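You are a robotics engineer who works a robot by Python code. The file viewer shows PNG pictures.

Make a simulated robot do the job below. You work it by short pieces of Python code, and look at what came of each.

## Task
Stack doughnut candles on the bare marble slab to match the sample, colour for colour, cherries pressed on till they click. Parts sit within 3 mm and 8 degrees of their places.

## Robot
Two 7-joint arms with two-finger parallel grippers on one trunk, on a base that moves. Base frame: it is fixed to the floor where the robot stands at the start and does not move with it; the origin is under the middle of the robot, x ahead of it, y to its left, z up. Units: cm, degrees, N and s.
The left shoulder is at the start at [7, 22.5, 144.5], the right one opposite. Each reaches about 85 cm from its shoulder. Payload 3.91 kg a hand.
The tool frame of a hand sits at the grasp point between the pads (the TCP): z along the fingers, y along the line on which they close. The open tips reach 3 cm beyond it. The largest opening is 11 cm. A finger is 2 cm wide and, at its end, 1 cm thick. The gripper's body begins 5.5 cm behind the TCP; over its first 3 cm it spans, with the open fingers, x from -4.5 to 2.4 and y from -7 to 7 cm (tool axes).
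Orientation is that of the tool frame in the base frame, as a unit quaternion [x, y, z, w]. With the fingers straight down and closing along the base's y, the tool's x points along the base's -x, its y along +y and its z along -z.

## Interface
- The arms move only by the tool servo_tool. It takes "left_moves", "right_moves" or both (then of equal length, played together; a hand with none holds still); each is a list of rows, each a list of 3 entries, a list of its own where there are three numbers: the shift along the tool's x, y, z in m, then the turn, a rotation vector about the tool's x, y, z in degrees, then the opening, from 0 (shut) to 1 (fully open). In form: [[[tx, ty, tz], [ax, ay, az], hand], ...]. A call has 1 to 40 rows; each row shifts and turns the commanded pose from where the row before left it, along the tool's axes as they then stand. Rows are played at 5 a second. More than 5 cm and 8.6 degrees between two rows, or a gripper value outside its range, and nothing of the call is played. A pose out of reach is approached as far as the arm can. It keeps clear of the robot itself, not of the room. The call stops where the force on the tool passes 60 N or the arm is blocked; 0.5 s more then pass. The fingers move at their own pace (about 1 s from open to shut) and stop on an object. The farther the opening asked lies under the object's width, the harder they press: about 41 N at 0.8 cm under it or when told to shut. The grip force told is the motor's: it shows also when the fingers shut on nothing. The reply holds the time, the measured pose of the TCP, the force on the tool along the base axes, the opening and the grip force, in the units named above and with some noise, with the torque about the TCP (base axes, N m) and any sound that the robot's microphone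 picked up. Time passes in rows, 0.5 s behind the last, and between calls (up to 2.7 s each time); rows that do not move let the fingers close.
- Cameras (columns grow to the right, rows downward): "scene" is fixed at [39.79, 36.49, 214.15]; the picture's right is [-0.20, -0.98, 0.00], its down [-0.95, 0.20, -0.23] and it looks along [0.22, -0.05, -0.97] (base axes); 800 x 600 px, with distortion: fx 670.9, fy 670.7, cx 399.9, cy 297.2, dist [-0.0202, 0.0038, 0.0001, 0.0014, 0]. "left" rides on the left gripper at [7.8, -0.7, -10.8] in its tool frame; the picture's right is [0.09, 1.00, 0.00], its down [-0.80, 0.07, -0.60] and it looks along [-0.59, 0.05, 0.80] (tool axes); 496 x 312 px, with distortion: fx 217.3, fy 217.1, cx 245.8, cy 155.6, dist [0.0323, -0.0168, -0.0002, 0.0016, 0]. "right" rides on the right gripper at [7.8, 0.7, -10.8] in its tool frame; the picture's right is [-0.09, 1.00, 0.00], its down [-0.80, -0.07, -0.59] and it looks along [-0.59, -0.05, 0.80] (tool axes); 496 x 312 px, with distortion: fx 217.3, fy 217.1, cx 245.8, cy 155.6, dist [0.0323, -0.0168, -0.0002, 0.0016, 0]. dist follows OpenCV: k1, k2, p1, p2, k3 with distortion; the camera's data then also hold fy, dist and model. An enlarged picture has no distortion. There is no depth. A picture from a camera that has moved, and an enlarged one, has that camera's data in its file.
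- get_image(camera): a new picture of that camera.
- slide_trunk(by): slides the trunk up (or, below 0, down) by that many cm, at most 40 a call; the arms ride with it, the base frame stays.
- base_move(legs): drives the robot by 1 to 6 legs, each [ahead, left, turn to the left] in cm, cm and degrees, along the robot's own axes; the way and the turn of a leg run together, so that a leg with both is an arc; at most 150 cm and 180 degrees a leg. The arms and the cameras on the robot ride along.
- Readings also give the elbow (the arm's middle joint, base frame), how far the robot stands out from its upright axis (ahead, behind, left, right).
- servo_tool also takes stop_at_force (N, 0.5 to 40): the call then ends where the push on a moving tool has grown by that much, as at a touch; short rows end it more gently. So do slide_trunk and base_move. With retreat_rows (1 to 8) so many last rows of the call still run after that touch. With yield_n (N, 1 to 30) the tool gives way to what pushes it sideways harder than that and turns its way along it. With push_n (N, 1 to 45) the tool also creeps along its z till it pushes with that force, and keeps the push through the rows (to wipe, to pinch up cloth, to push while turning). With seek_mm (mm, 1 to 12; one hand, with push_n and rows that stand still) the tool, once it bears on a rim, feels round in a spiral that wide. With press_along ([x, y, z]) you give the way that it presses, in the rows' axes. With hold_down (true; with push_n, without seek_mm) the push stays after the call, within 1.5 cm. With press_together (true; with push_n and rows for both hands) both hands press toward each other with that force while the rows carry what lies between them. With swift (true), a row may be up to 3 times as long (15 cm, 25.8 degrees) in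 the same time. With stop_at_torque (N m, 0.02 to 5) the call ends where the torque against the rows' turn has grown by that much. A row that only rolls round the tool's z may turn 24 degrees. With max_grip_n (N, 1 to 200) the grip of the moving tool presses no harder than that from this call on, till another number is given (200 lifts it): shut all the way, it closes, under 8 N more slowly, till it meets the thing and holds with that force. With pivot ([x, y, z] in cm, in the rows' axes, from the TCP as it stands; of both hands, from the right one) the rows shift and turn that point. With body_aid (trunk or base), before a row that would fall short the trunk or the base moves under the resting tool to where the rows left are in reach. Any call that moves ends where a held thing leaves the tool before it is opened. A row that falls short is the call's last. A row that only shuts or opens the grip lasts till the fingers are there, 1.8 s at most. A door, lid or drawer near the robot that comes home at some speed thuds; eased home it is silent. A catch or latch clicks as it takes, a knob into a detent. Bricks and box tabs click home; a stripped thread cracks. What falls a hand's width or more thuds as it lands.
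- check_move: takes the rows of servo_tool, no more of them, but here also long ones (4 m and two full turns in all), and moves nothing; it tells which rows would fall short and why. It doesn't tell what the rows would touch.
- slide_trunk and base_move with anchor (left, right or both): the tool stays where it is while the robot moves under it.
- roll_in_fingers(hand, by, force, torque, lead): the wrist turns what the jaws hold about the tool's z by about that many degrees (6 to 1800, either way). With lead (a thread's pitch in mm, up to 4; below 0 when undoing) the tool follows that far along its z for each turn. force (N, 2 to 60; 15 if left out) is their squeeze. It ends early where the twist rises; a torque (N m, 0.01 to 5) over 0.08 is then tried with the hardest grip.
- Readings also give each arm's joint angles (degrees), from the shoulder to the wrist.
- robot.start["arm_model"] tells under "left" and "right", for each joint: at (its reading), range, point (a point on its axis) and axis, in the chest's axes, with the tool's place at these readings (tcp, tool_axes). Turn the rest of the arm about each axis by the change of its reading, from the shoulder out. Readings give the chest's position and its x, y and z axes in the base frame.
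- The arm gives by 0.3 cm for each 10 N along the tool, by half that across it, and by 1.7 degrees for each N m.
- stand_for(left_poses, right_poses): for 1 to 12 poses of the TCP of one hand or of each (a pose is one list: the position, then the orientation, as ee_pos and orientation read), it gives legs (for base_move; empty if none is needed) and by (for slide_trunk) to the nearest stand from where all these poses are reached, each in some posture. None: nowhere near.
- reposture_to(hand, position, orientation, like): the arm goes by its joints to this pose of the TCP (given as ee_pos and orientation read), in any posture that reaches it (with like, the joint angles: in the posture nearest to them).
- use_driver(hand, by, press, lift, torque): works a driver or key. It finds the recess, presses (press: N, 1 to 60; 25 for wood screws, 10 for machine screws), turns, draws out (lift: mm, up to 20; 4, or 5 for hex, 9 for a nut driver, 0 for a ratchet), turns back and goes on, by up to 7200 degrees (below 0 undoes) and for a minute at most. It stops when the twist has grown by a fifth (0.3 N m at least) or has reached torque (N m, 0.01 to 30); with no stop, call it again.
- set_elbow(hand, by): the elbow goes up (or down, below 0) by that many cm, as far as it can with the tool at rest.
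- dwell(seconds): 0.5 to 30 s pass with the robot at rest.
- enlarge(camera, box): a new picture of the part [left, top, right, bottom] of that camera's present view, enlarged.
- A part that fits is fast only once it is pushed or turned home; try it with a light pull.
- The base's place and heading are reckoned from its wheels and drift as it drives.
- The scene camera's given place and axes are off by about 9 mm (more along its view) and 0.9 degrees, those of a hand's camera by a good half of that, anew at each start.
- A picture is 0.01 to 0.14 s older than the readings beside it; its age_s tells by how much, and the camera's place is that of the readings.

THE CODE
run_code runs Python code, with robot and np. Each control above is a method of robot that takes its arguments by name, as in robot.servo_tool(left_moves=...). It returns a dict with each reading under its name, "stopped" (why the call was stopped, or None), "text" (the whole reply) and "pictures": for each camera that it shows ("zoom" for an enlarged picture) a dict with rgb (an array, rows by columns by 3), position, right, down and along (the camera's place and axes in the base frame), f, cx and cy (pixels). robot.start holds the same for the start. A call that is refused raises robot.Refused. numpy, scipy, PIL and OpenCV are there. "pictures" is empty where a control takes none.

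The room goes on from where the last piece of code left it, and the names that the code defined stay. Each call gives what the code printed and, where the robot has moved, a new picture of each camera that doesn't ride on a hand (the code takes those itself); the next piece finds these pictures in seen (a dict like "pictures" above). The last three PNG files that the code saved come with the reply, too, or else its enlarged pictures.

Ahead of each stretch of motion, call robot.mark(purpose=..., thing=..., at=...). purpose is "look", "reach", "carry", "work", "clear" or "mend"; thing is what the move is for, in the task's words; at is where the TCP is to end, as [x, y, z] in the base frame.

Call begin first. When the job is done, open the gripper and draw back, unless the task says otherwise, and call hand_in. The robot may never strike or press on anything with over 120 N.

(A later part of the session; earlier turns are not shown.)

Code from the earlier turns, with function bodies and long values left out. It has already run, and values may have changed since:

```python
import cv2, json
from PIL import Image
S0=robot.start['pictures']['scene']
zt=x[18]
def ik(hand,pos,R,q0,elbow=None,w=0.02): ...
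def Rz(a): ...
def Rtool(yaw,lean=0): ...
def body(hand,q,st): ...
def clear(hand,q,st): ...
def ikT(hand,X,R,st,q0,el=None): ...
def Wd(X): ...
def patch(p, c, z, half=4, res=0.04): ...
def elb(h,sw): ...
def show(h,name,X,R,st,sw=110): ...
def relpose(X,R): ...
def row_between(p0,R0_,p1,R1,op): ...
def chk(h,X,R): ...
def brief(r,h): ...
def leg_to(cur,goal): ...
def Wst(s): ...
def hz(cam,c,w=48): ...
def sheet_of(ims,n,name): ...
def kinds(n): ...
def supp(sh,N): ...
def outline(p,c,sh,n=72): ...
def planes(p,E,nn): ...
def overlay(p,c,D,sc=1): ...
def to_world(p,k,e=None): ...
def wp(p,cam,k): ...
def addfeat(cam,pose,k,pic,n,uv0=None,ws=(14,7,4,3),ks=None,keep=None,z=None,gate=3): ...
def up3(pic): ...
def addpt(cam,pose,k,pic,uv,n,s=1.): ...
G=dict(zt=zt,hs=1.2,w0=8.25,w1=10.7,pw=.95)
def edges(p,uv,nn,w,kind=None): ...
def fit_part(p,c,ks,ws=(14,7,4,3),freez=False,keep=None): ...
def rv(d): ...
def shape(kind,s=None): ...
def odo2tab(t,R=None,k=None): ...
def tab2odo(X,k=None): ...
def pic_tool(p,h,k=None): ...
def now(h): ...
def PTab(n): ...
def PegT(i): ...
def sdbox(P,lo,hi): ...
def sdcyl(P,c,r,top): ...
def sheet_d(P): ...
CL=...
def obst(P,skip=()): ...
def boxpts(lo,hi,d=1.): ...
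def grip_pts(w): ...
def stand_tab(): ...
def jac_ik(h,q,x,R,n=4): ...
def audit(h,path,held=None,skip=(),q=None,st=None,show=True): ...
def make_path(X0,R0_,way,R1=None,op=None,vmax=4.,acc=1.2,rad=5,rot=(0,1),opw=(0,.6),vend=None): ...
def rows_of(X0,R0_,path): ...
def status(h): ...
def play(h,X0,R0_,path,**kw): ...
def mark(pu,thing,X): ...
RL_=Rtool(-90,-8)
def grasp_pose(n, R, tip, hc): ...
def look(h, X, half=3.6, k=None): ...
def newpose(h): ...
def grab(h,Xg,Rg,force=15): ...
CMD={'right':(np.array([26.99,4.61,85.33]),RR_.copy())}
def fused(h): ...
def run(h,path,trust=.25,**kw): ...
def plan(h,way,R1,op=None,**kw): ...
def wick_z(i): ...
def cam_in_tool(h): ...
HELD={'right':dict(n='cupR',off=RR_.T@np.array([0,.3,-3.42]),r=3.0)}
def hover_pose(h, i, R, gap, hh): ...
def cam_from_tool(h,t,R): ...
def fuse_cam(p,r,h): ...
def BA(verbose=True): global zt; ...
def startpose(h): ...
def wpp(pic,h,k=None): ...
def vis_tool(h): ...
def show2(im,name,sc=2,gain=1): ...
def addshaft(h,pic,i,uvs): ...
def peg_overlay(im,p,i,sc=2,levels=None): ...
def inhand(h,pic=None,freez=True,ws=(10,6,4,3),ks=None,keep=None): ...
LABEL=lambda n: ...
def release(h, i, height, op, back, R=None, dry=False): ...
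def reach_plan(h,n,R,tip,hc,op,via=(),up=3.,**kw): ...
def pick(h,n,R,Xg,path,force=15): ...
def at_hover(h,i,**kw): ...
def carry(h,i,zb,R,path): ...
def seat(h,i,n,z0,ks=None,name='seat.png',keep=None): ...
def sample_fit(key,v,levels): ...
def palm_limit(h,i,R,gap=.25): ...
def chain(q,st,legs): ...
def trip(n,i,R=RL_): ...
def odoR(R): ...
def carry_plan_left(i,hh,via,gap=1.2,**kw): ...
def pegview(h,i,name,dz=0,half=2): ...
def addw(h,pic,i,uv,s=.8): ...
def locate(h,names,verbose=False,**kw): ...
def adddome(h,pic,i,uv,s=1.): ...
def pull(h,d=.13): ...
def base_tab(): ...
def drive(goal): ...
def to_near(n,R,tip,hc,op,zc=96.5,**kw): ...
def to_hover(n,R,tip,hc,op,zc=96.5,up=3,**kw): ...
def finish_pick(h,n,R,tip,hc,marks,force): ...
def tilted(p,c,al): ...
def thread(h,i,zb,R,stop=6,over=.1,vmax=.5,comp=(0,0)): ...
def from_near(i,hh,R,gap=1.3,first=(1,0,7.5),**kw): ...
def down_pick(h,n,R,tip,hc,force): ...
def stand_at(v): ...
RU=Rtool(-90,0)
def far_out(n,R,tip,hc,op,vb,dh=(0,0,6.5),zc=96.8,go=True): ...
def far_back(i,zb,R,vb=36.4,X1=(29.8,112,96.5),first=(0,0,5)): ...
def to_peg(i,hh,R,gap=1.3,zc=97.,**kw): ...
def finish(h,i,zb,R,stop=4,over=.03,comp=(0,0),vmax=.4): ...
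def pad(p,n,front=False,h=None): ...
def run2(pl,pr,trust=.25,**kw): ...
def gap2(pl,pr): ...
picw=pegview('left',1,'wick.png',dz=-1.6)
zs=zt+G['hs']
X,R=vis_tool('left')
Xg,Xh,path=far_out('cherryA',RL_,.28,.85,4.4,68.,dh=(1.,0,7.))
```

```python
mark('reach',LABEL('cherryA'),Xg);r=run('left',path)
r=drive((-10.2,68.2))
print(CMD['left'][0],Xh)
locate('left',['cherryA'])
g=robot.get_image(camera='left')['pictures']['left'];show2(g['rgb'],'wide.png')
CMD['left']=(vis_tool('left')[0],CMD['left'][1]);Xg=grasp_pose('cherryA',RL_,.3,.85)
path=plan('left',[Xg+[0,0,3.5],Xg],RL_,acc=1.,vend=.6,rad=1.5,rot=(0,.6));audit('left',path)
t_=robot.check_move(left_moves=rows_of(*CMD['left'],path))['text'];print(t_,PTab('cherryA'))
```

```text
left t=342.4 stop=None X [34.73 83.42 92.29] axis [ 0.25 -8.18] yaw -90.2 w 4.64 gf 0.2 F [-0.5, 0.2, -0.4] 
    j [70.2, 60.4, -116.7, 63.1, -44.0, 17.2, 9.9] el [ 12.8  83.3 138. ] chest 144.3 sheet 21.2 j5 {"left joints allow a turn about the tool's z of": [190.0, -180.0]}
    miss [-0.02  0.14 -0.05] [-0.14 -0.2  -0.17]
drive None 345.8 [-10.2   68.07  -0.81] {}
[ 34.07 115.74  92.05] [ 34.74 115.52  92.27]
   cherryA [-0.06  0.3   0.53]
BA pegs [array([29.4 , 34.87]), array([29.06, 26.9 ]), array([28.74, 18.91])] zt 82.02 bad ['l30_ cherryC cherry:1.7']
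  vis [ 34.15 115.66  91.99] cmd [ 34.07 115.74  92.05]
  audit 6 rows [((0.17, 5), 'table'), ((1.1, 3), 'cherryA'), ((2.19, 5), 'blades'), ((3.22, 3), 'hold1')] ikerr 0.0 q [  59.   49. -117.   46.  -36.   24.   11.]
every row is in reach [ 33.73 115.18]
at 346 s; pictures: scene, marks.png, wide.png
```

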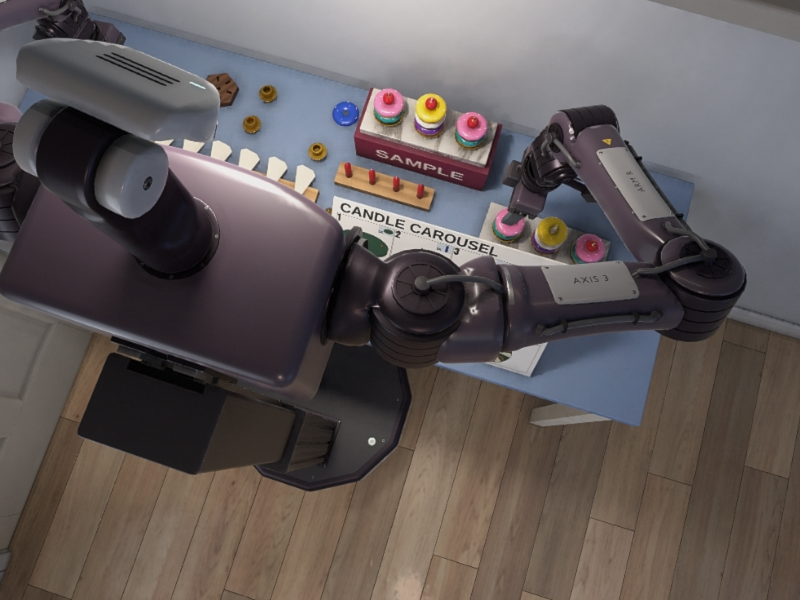

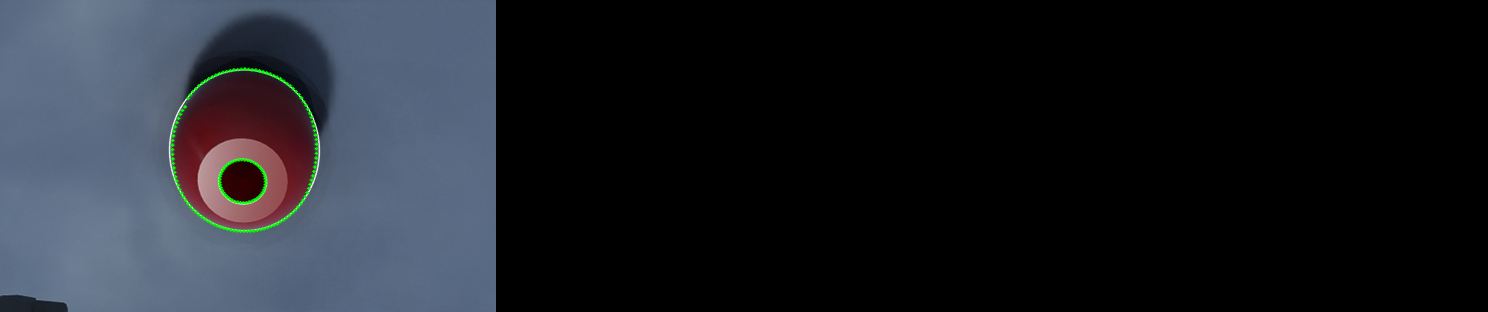

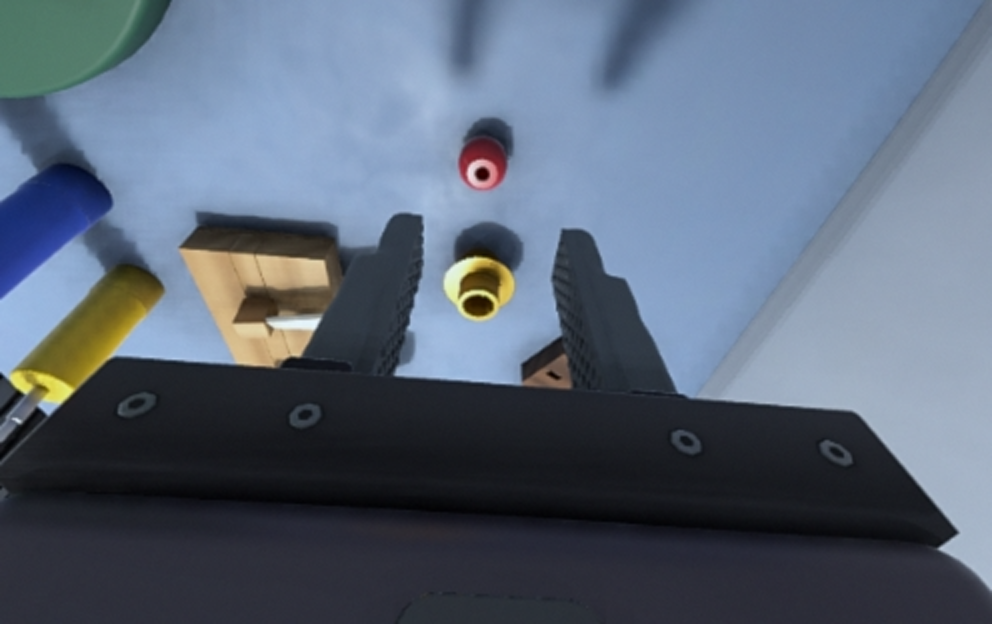

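```python
r=pick('left','cherryA',RL_,Xg,path,force=200)
X,R=vis_tool('left');print(X,fused('left')[0]);o1=R@HELD['left']['off']
HELD['left']['off']=R.T@np.array([0,-.3,-3.23])
off,im,p=inhand('left',freez=False,ks=['khole']);HELD['left']['off']=off;Image.fromarray(im).save('held.png')
```

```text
left t=349.1 stop=None X [ 33.74 115.19  85.36] axis [ 0.05 -7.98] yaw -90.0 w 1.94 gf 41.2 F [-0.7, 0.1, 0.0] 
    j [59.1, 50.6, -115.6, 48.8, -36.5, 21.2, 10.7] el [ 13.9 112.4 133. ] chest 144.2 sheet 43.1 upper {"left joints allow a turn about the tool's z of": [200.0, -360.0]}
    miss [-0.01 -0.22  0.04] [ 0.08 -0.08  0.05]
  in hand cherryA off [-0.01 -0.18 -3.16] was [ 0.01 -0.34 -3.27] res 0.78
[ 33.72 115.3   85.33] [ 33.72 115.3   85.33]
  in hand cherryA off [-0.01 -0.24 -3.23] was [ 0.   -0.3  -3.23] res 0.22
at 349 s; pictures: scene, held.png
```

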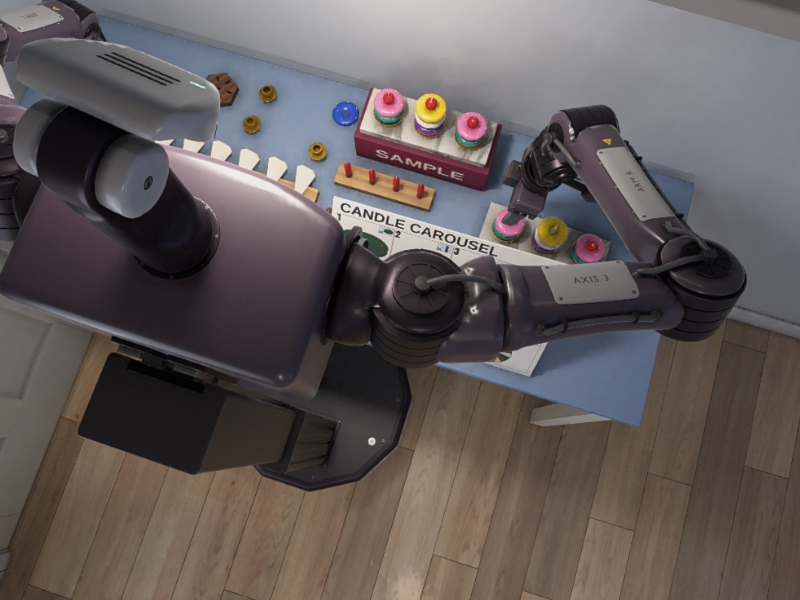

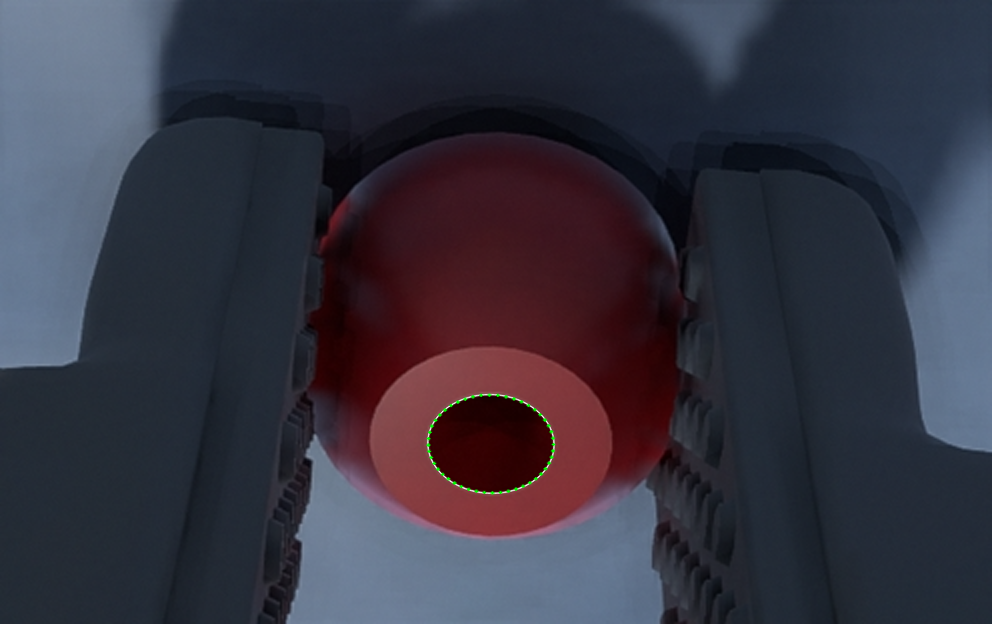

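```python
HELD['left']['off']=R.T@np.array([0,-.27,-3.26])
off,im,p=inhand('left',freez=False,ks=['khole']);HELD['left']['off']=off
far_back(1,zs+7.7,RL_,vb=36.8,X1=(29.8,106,97),first=(0,0,9))
locate('right',['green']);locate('left',[])
path=to_peg(1,None,RL_,gap=1.5)
```

```text
in hand cherryA off [-0.01 -0.27 -3.26] was [ 0.   -0.27 -3.26] res 0.15
  audit 8 rows [((0.93, 0), 'table'), ((2.46, 0), 'blades'), ((2.98, 0), 'hold1'), ((3.04, 0), 'part-hold1')] ikerr 0.0 q [  75.   70. -113.   92.  -50.    1.   21.]
every row is in reach
left t=351.1 stop=None X [ 29.63 105.67  97.22] axis [ 0.04 -7.88] yaw -90.0 w 1.94 gf 41.0 F [0.4, 0.2, 0.5] 
    j [74.3, 70.8, -111.9, 93.4, -50.4, 0.1, 21.8] el [  8.2 118.2 140.6] chest 144.4 sheet 39.6 palm {"left joints allow a turn about the tool's z of": [200.0, -150.0]}
    miss [-0.14 -0.34  0.15] [ 0.16 -0.03  0.03]
drive None 353.2 [-10.74  36.58  -0.63] {}
[29.42 74.15 97.21] [ 29.48   3.88 101.24]
   green [ 0.38  0.27 -0.14]
BA pegs [array([29.4 , 34.87]), array([29.07, 26.9 ]), array([28.74, 18.91])] zt 82.02 bad ['l30_ cherryC cherry:1.7']
  vis [ 29.11   3.68 101.26] cmd [ 29.48   3.88 101.24]
BA pegs [array([29.4 , 34.87]), array([29.07, 26.9 ]), array([28.74, 18.91])] zt 82.02 bad ['l30_ cherryC cherry:1.7']
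  vis [29.13 73.95 97.21] cmd [29.42 74.15 97.21]
  audit 14 rows [((1.5, 13), 'part-peg1'), ((1.96, 13), 'peg1')] ikerr 0.0 q [  70.    4. -102.   79.  -65.  -15.   73.]
every row is in reach
at 353 s; pictures: scene, marks.png
```

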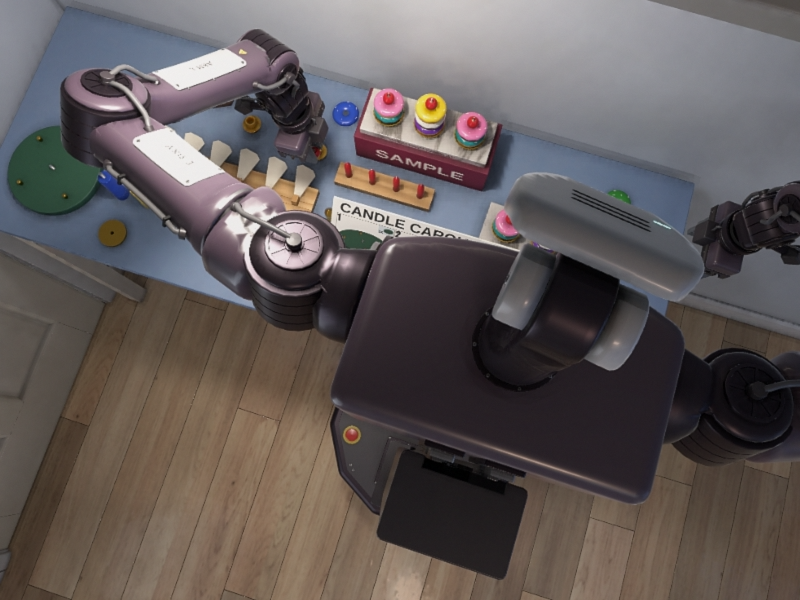

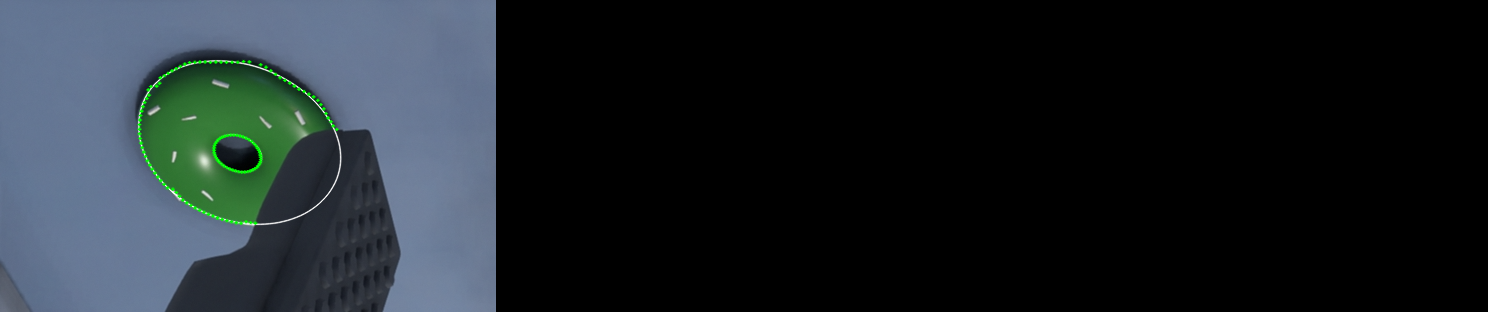

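```python
r=carry('left',1,zs+7.7,RL_,path)
locate('left',[]);p=at_hover('left',1,freez=False,ks=['khole']);picw=pegview('left',1,'wick.png',dz=-.5)
```

```text
left t=356.5 stop=None X [29.33 27.31 99.13] axis [ 0.08 -8.18] yaw -89.9 w 1.94 gf 40.8 F [-1.2, 0.5, 0.4] 
    j [69.1, 3.8, -101.0, 78.7, -65.3, -16.0, 72.5] el [ 24.1  58.8 133.2] chest 144.4 sheet 3.2 palm {"left joints allow a turn about the tool's z of": [280.0, -120.0]}
    miss [0.24 0.19 0.05] [-0.24 -0.02  0.03]
BA pegs [array([29.4 , 34.87]), array([29.07, 26.9 ]), array([28.74, 18.91])] zt 82.02 bad ['l30_ cherryC cherry:1.7']
  vis [29.32 27.36 99.17] cmd [29.14 27.22 99.13]
  in hand cherryA off [-0.01 -0.27 -3.26] was [-0.01 -0.29 -3.26] res 0.09
at 356 s; pictures: scene, held.png, wick.png
```

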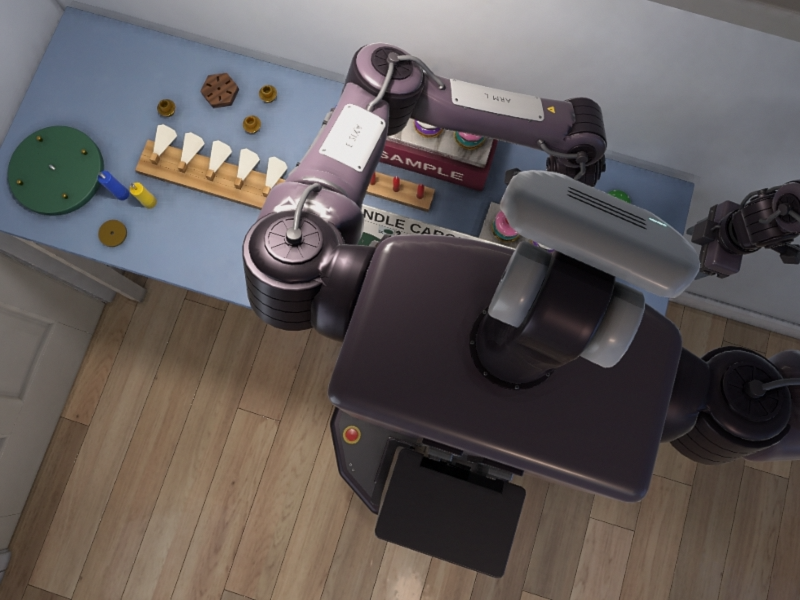

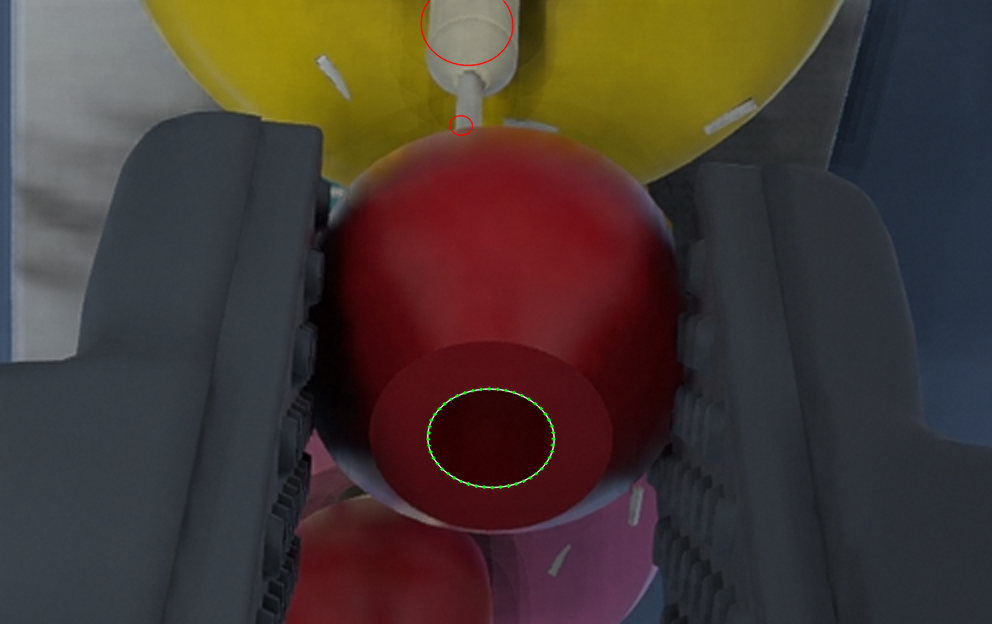

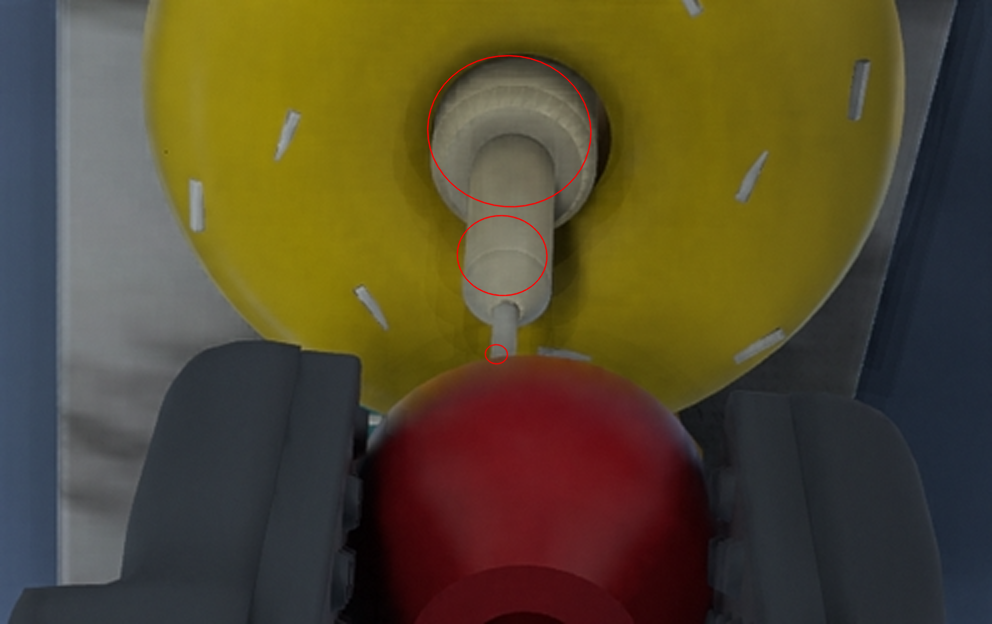

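```python
adddome('left',picw,1,(506,310),s=.8);BA(False);zs=zt+G['hs'];print(vis_tool('left')[0])
picw2=pegview('left',1,'wick.png',dz=-.5)
p=seat('left',1,'yellow',6.8,ks=[kinds('yellow')[0]])
X,R=vis_tool('left');print('part',X+R@HELD['left']['off'],PegT(1),wick_z(1))
```

```text
dome dev [ 0.06 -0.25]
BA pegs [array([29.4 , 34.87]), array([29.06, 26.9 ]), array([28.74, 18.91])] zt 82.03 bad ['l30_ cherryC cherry:1.7']
[29.27 27.57 99.12]
  seat yellow [0.01 0.4  7.4 ]
part [29.26 27.3  95.87] [29.06 26.9 ] 94.36233478103007
at 356 s; pictures: wick.png, seat.png
```

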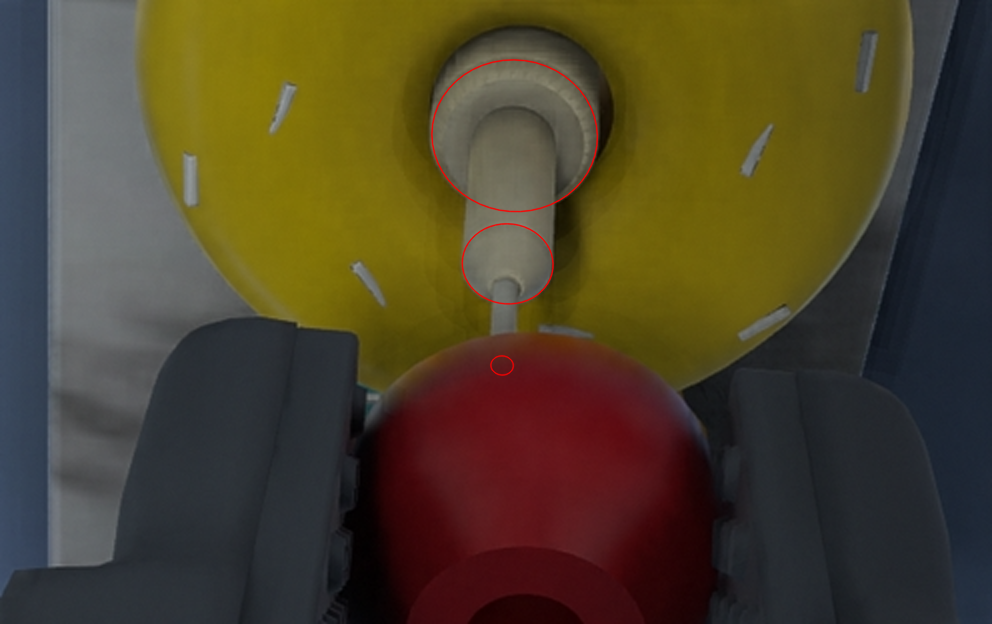

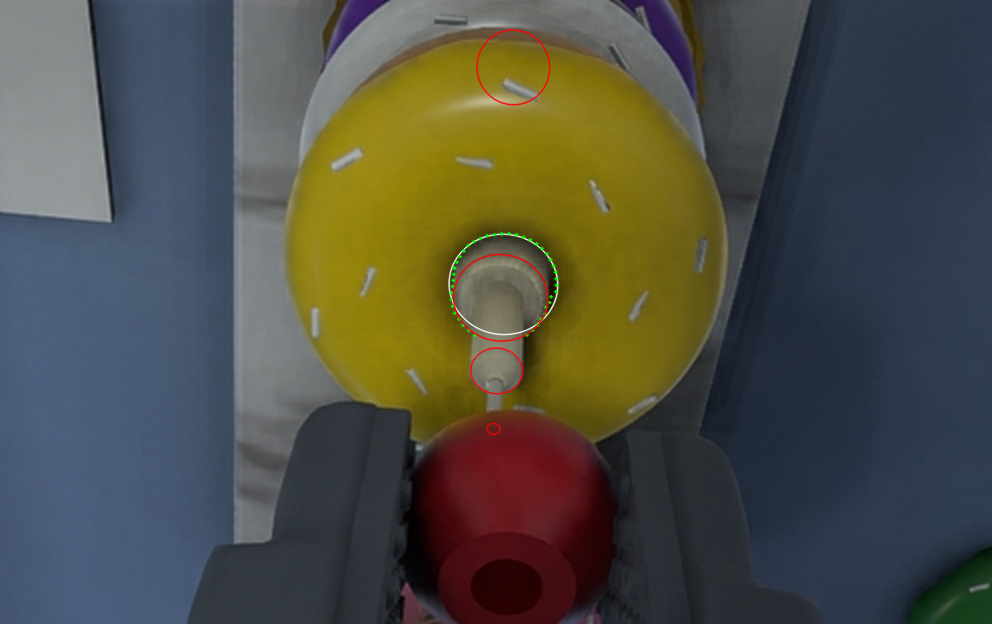

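```python
print(kinds('yellow'));p=seat('left',1,'yellow',6.8,ks=kinds('yellow')[1:])
```

```text
['ihole', 'icing']
  seat yellow [ 0.04 -0.02  6.54]
at 356 s; pictures: seat.png
```

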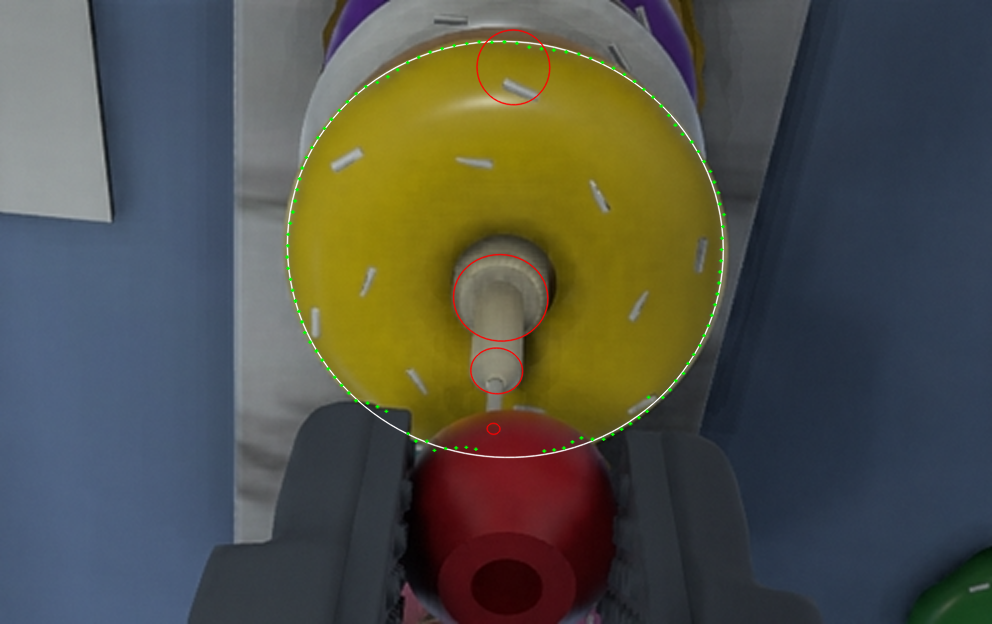

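```python
mark('work','cherry: press on the middle peg till it clicks',np.r_[PegT(1),zs+7.7]-RL_@HELD['left']['off'])
r=thread('left',1,zs+7.7,RL_,stop=8,over=.22,vmax=.45,comp=(0,-.02));print(r.get('heard'),r['left_force'])
```

```text
audit 11 rows [((-0.11, 10), 'stack1'), ((0.5, 10), 'peg1')] ikerr 0.0 q [  65.    1. -104.   71.  -60.  -16.   68.]
left t=359.4 stop=stopped in row 11 (left hand): the force on the tool changed by as much as was asked; the commanded pose now lies on the row's line, as far along as the tool got X [28.9  27.11 94.9 ] axis [ 0.11 -7.96] yaw -90.2 w 1.89 gf 41.3 F [2.3, 1.9, 0.5] 
    j [65.1, 1.2, -103.7, 72.1, -60.6, -16.9, 68.3] el [ 23.4  57.7 131.1] chest 144.5 sheet 4.7 palm {"left joints allow a turn about the tool's z of": [270.0, -160.0], 'heard': 'snap', 'stopped in row 11 (left hand)': "the force on the tool changed by as much as was asked; the commanded pose now lies on the row's line, as far along as the tool got"}
    miss [-0.12  0.03  0.25] [ 0.03 -0.23 -0.22]
  bottom at [28.94 26.9   7.73] wanted 7.700000000000003
snap [2.3, 1.9, 0.5]
at 359 s; pictures: scene, seat.png
```

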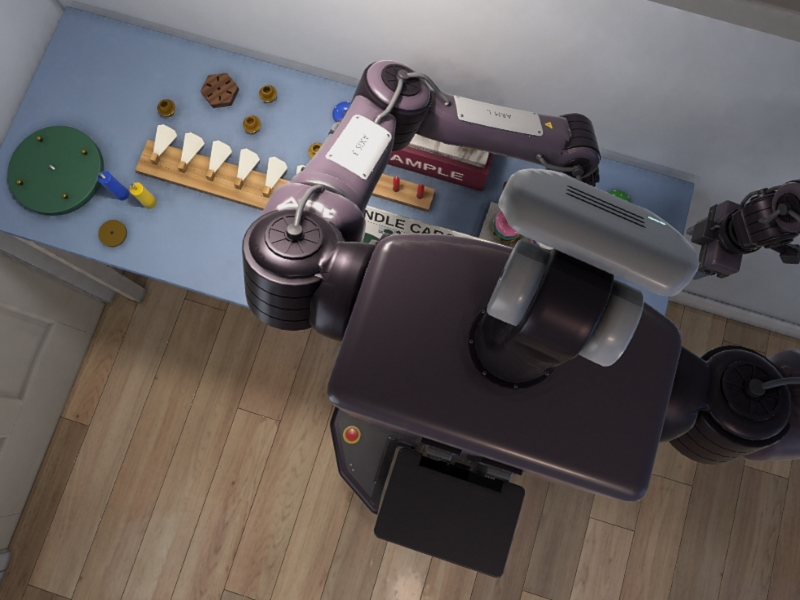

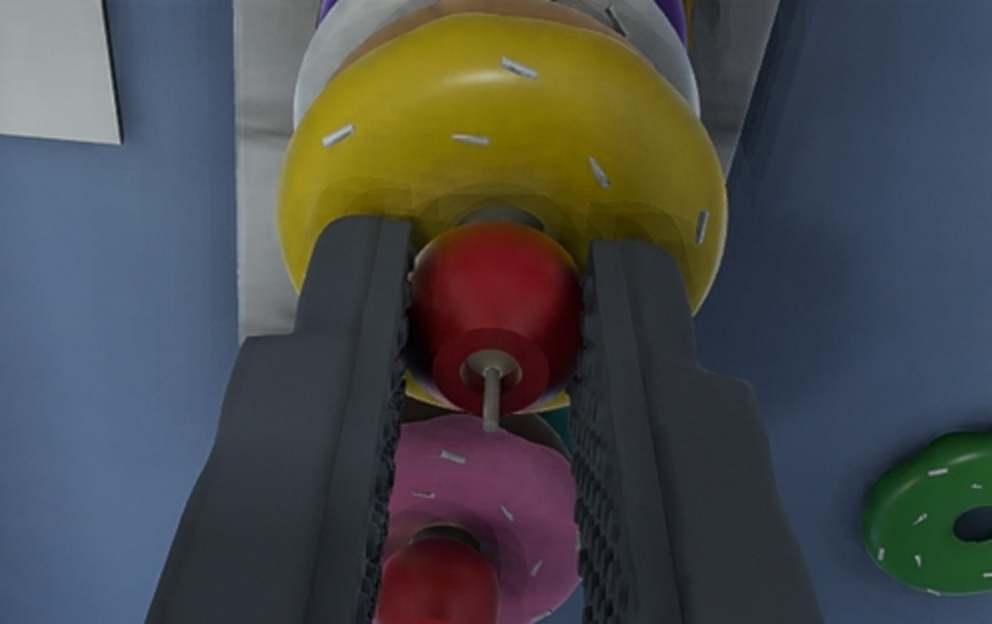

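```python
r=pull('left',.08);print(r.get('heard'),r['left_mean force'])
```

```text
left t=360.0 stop=None X [28.9 27.1 94.9] axis [ 0.06 -7.85] yaw -90.2 w 1.89 gf 41.1 F [2.9, 3.8, -1.6] 
    j [65.1, 1.1, -103.6, 71.9, -60.8, -16.9, 68.4] el [ 23.   57.4 131.3] chest 144.5 sheet 4.7 palm {'left_mean force': [2.91, 3.56, -0.57], 'right_mean force': [0.08, 0.26, 0.29], "left joints allow a turn about the tool's z of": [270.0, -160.0]}
    miss [-0.   -0.01 -0.08] [ 0.17  0.09 -0.  ]
None [2.91, 3.56, -0.57]
at 360 s; pictures: scene, seat.png
```

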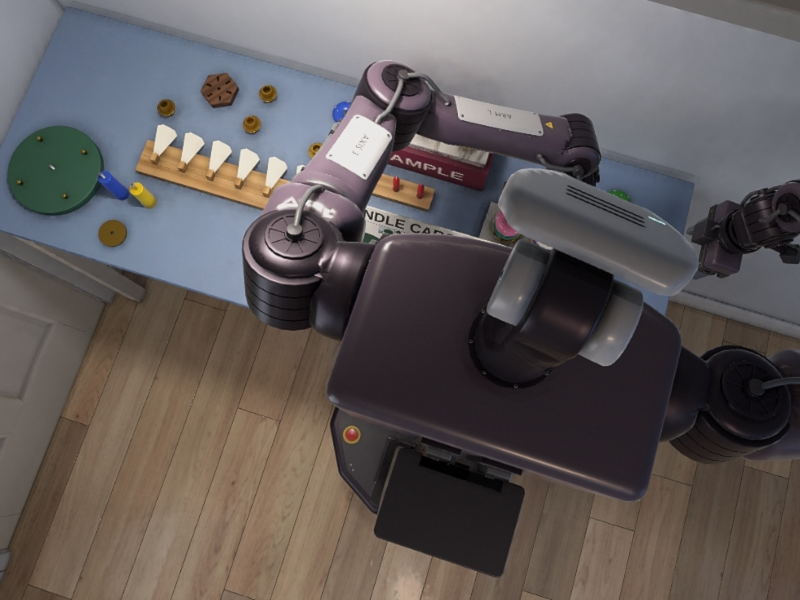

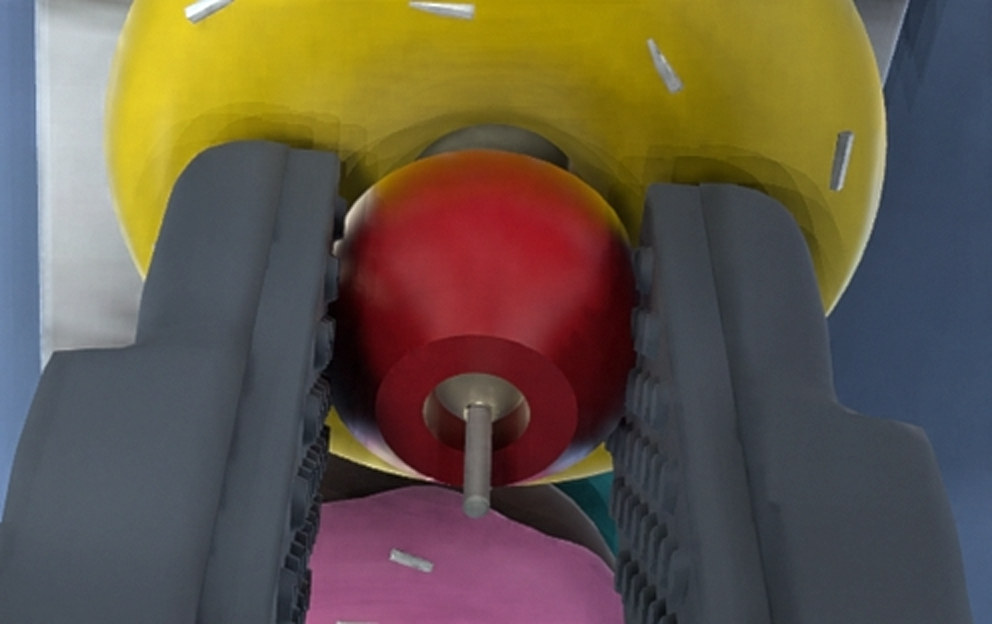

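```python
X=CMD['left'][0];back=[[0,.3,3.5],np.array([30.3,40,104])-X]
path=release('left',1,7.75,5.0,back,dry=True)
t_=robot.check_move(left_moves=rows_of(*CMD['left'],path))['text'];print(t_);assert 'every row' in t_
r=release('left',1,7.75,5.0,back);print(r.get('heard'))
CL.append(('cherry_m',PegT(1).copy(),1.1,zs+9.5))
startpose('left')
g=robot.get_image(camera='left')['pictures']['left'];show2(g['rgb'],'wide.png')
pic=look('left',np.r_[PegT(0)/2+PegT(1)/2,zs+6],9);show2(pic['rgb'],'three.png')
startpose('right');pic=look('right',np.r_[PegT(2),zs+5],6);show2(pic['rgb'],'rightv.png')
```

```text
audit 9 rows [((0.21, 0), 'stack1'), ((1.82, 0), 'peg1')] ikerr 0.0 q [ 74.  28. -98.  99. -69. -14.  69.]
every row is in reach
  audit 9 rows [((0.21, 0), 'stack1'), ((1.82, 0), 'peg1')] ikerr 0.0 q [ 74.  28. -98.  99. -69. -14.  69.]
left t=364.3 stop=None X [ 30.3   39.84 104.02] axis [-0.03 -7.78] yaw -90.2 w 5.0 gf 0.1 F [0.2, 0.2, 0.5] 
    j [74.1, 27.3, -97.8, 99.6, -69.5, -14.2, 70.1] el [ 22.9  70.8 136.8] chest 144.6 sheet 5.6 palm {"left joints allow a turn about the tool's z of": [260.0, -110.0]}
    miss [ 0.05 -0.1   0.15] [ 0.15  0.17 -0.02]
None
at 364 s; pictures: scene, wide.png, three.png, rightv.png
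```

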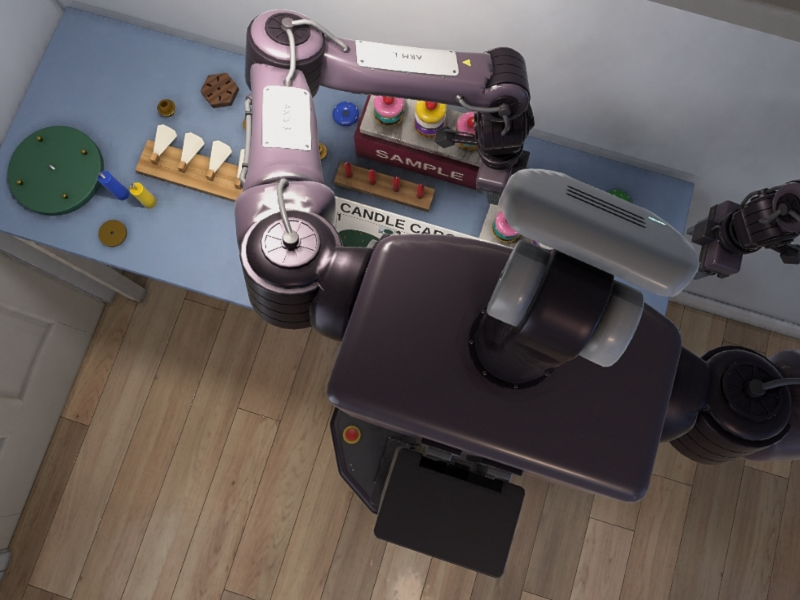

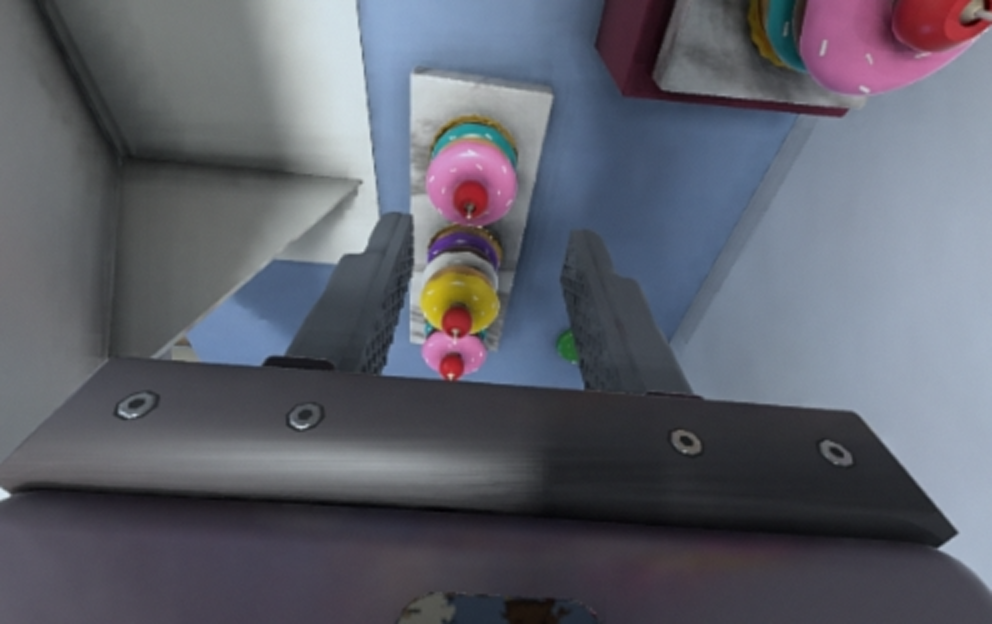

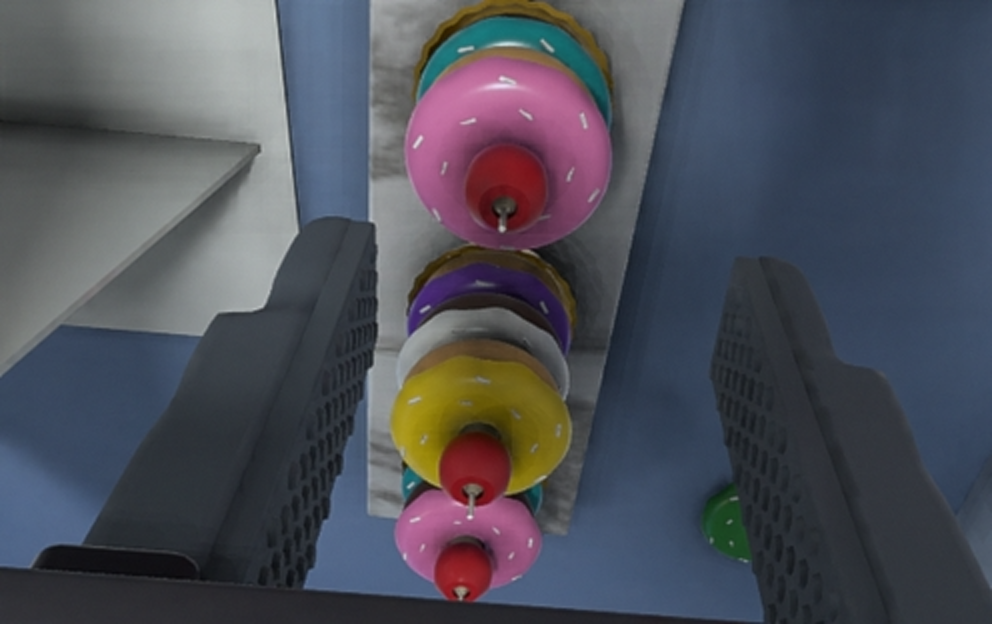

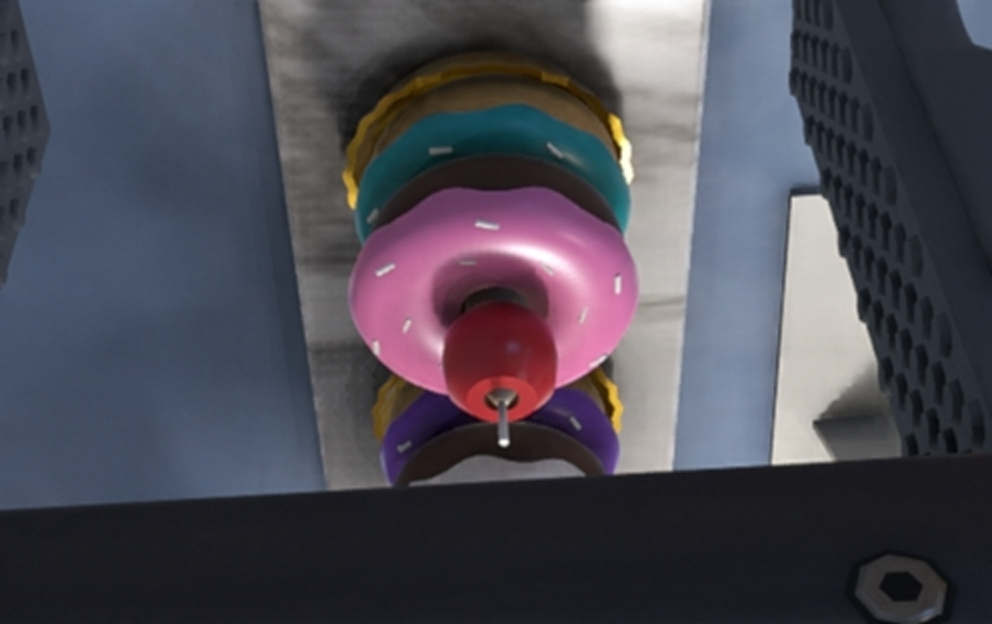

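```python
s0=S0['rgb'] if isinstance(S0,dict) and 'rgb' in S0 else robot.start['pictures']['scene']['rgb']
s1=robot.get_image(camera='scene')['pictures']['scene']['rgb']
a=np.vstack([s0[:330],s1[:330]]);Image.fromarray(cv2.resize(a,None,fx=1.5,fy=1.5,interpolation=cv2.INTER_CUBIC)).save('cmp.png')
z=robot.enlarge(camera='scene',box=[350,75,510,195])['pictures']['zoom'];Image.fromarray(z['rgb']).save('sample.png')
pic=look('left',np.r_[PegT(1),zs+8],3.6);show2(pic['rgb'],'mid.png')
```

```text
at 364 s; pictures: cmp.png, sample.png, mid.png
```

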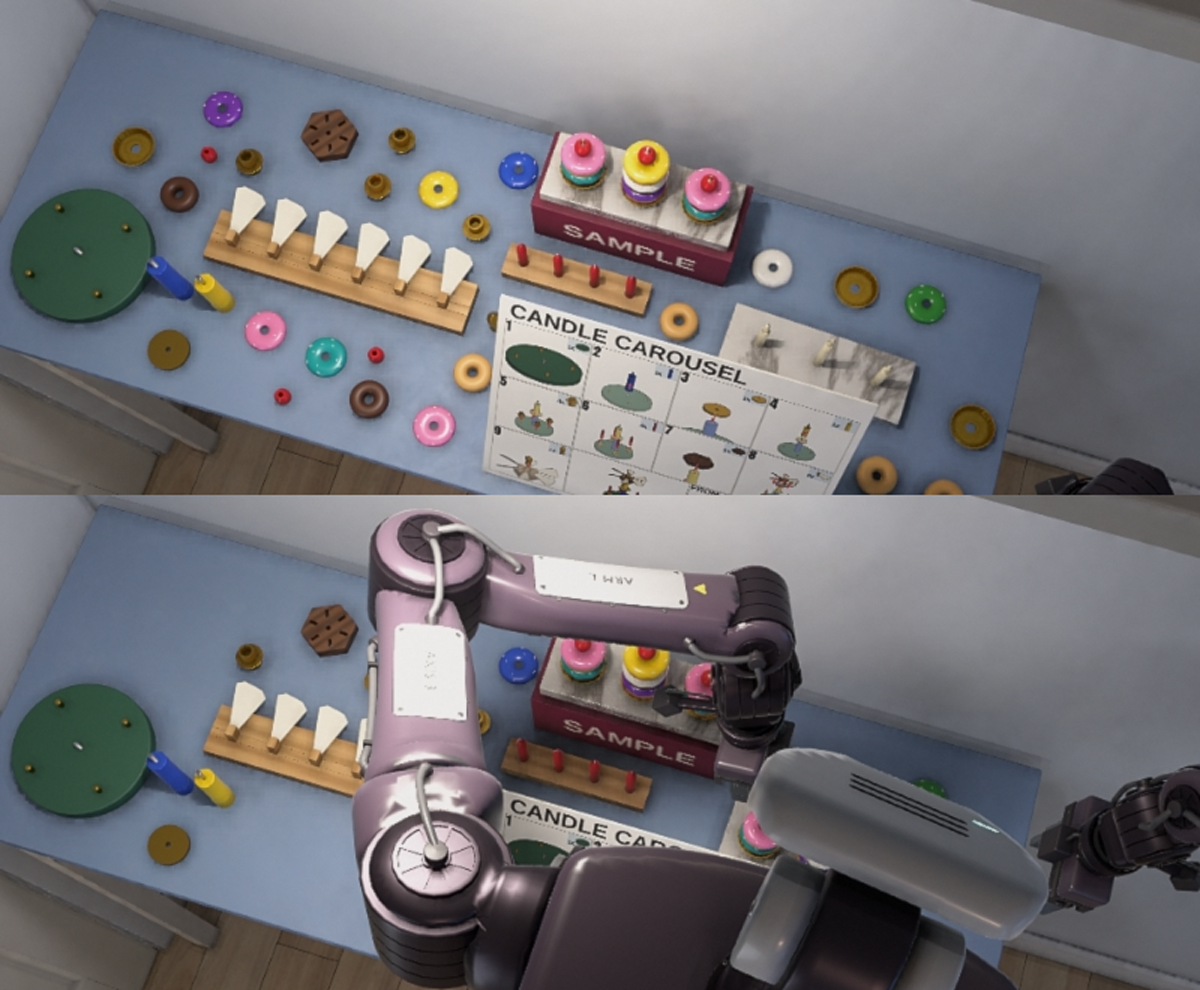

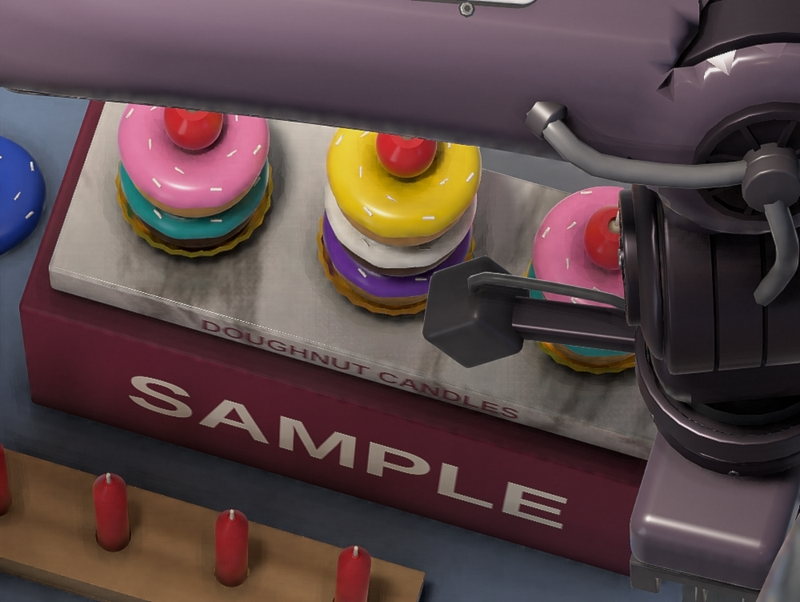

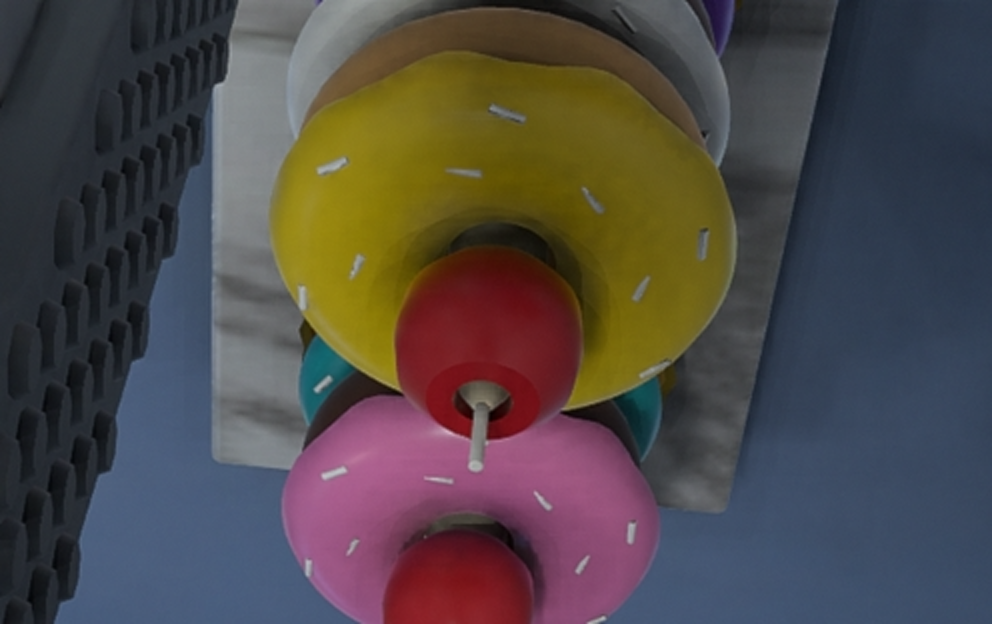

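Request:
hand_in()

```text
Handed in.
```

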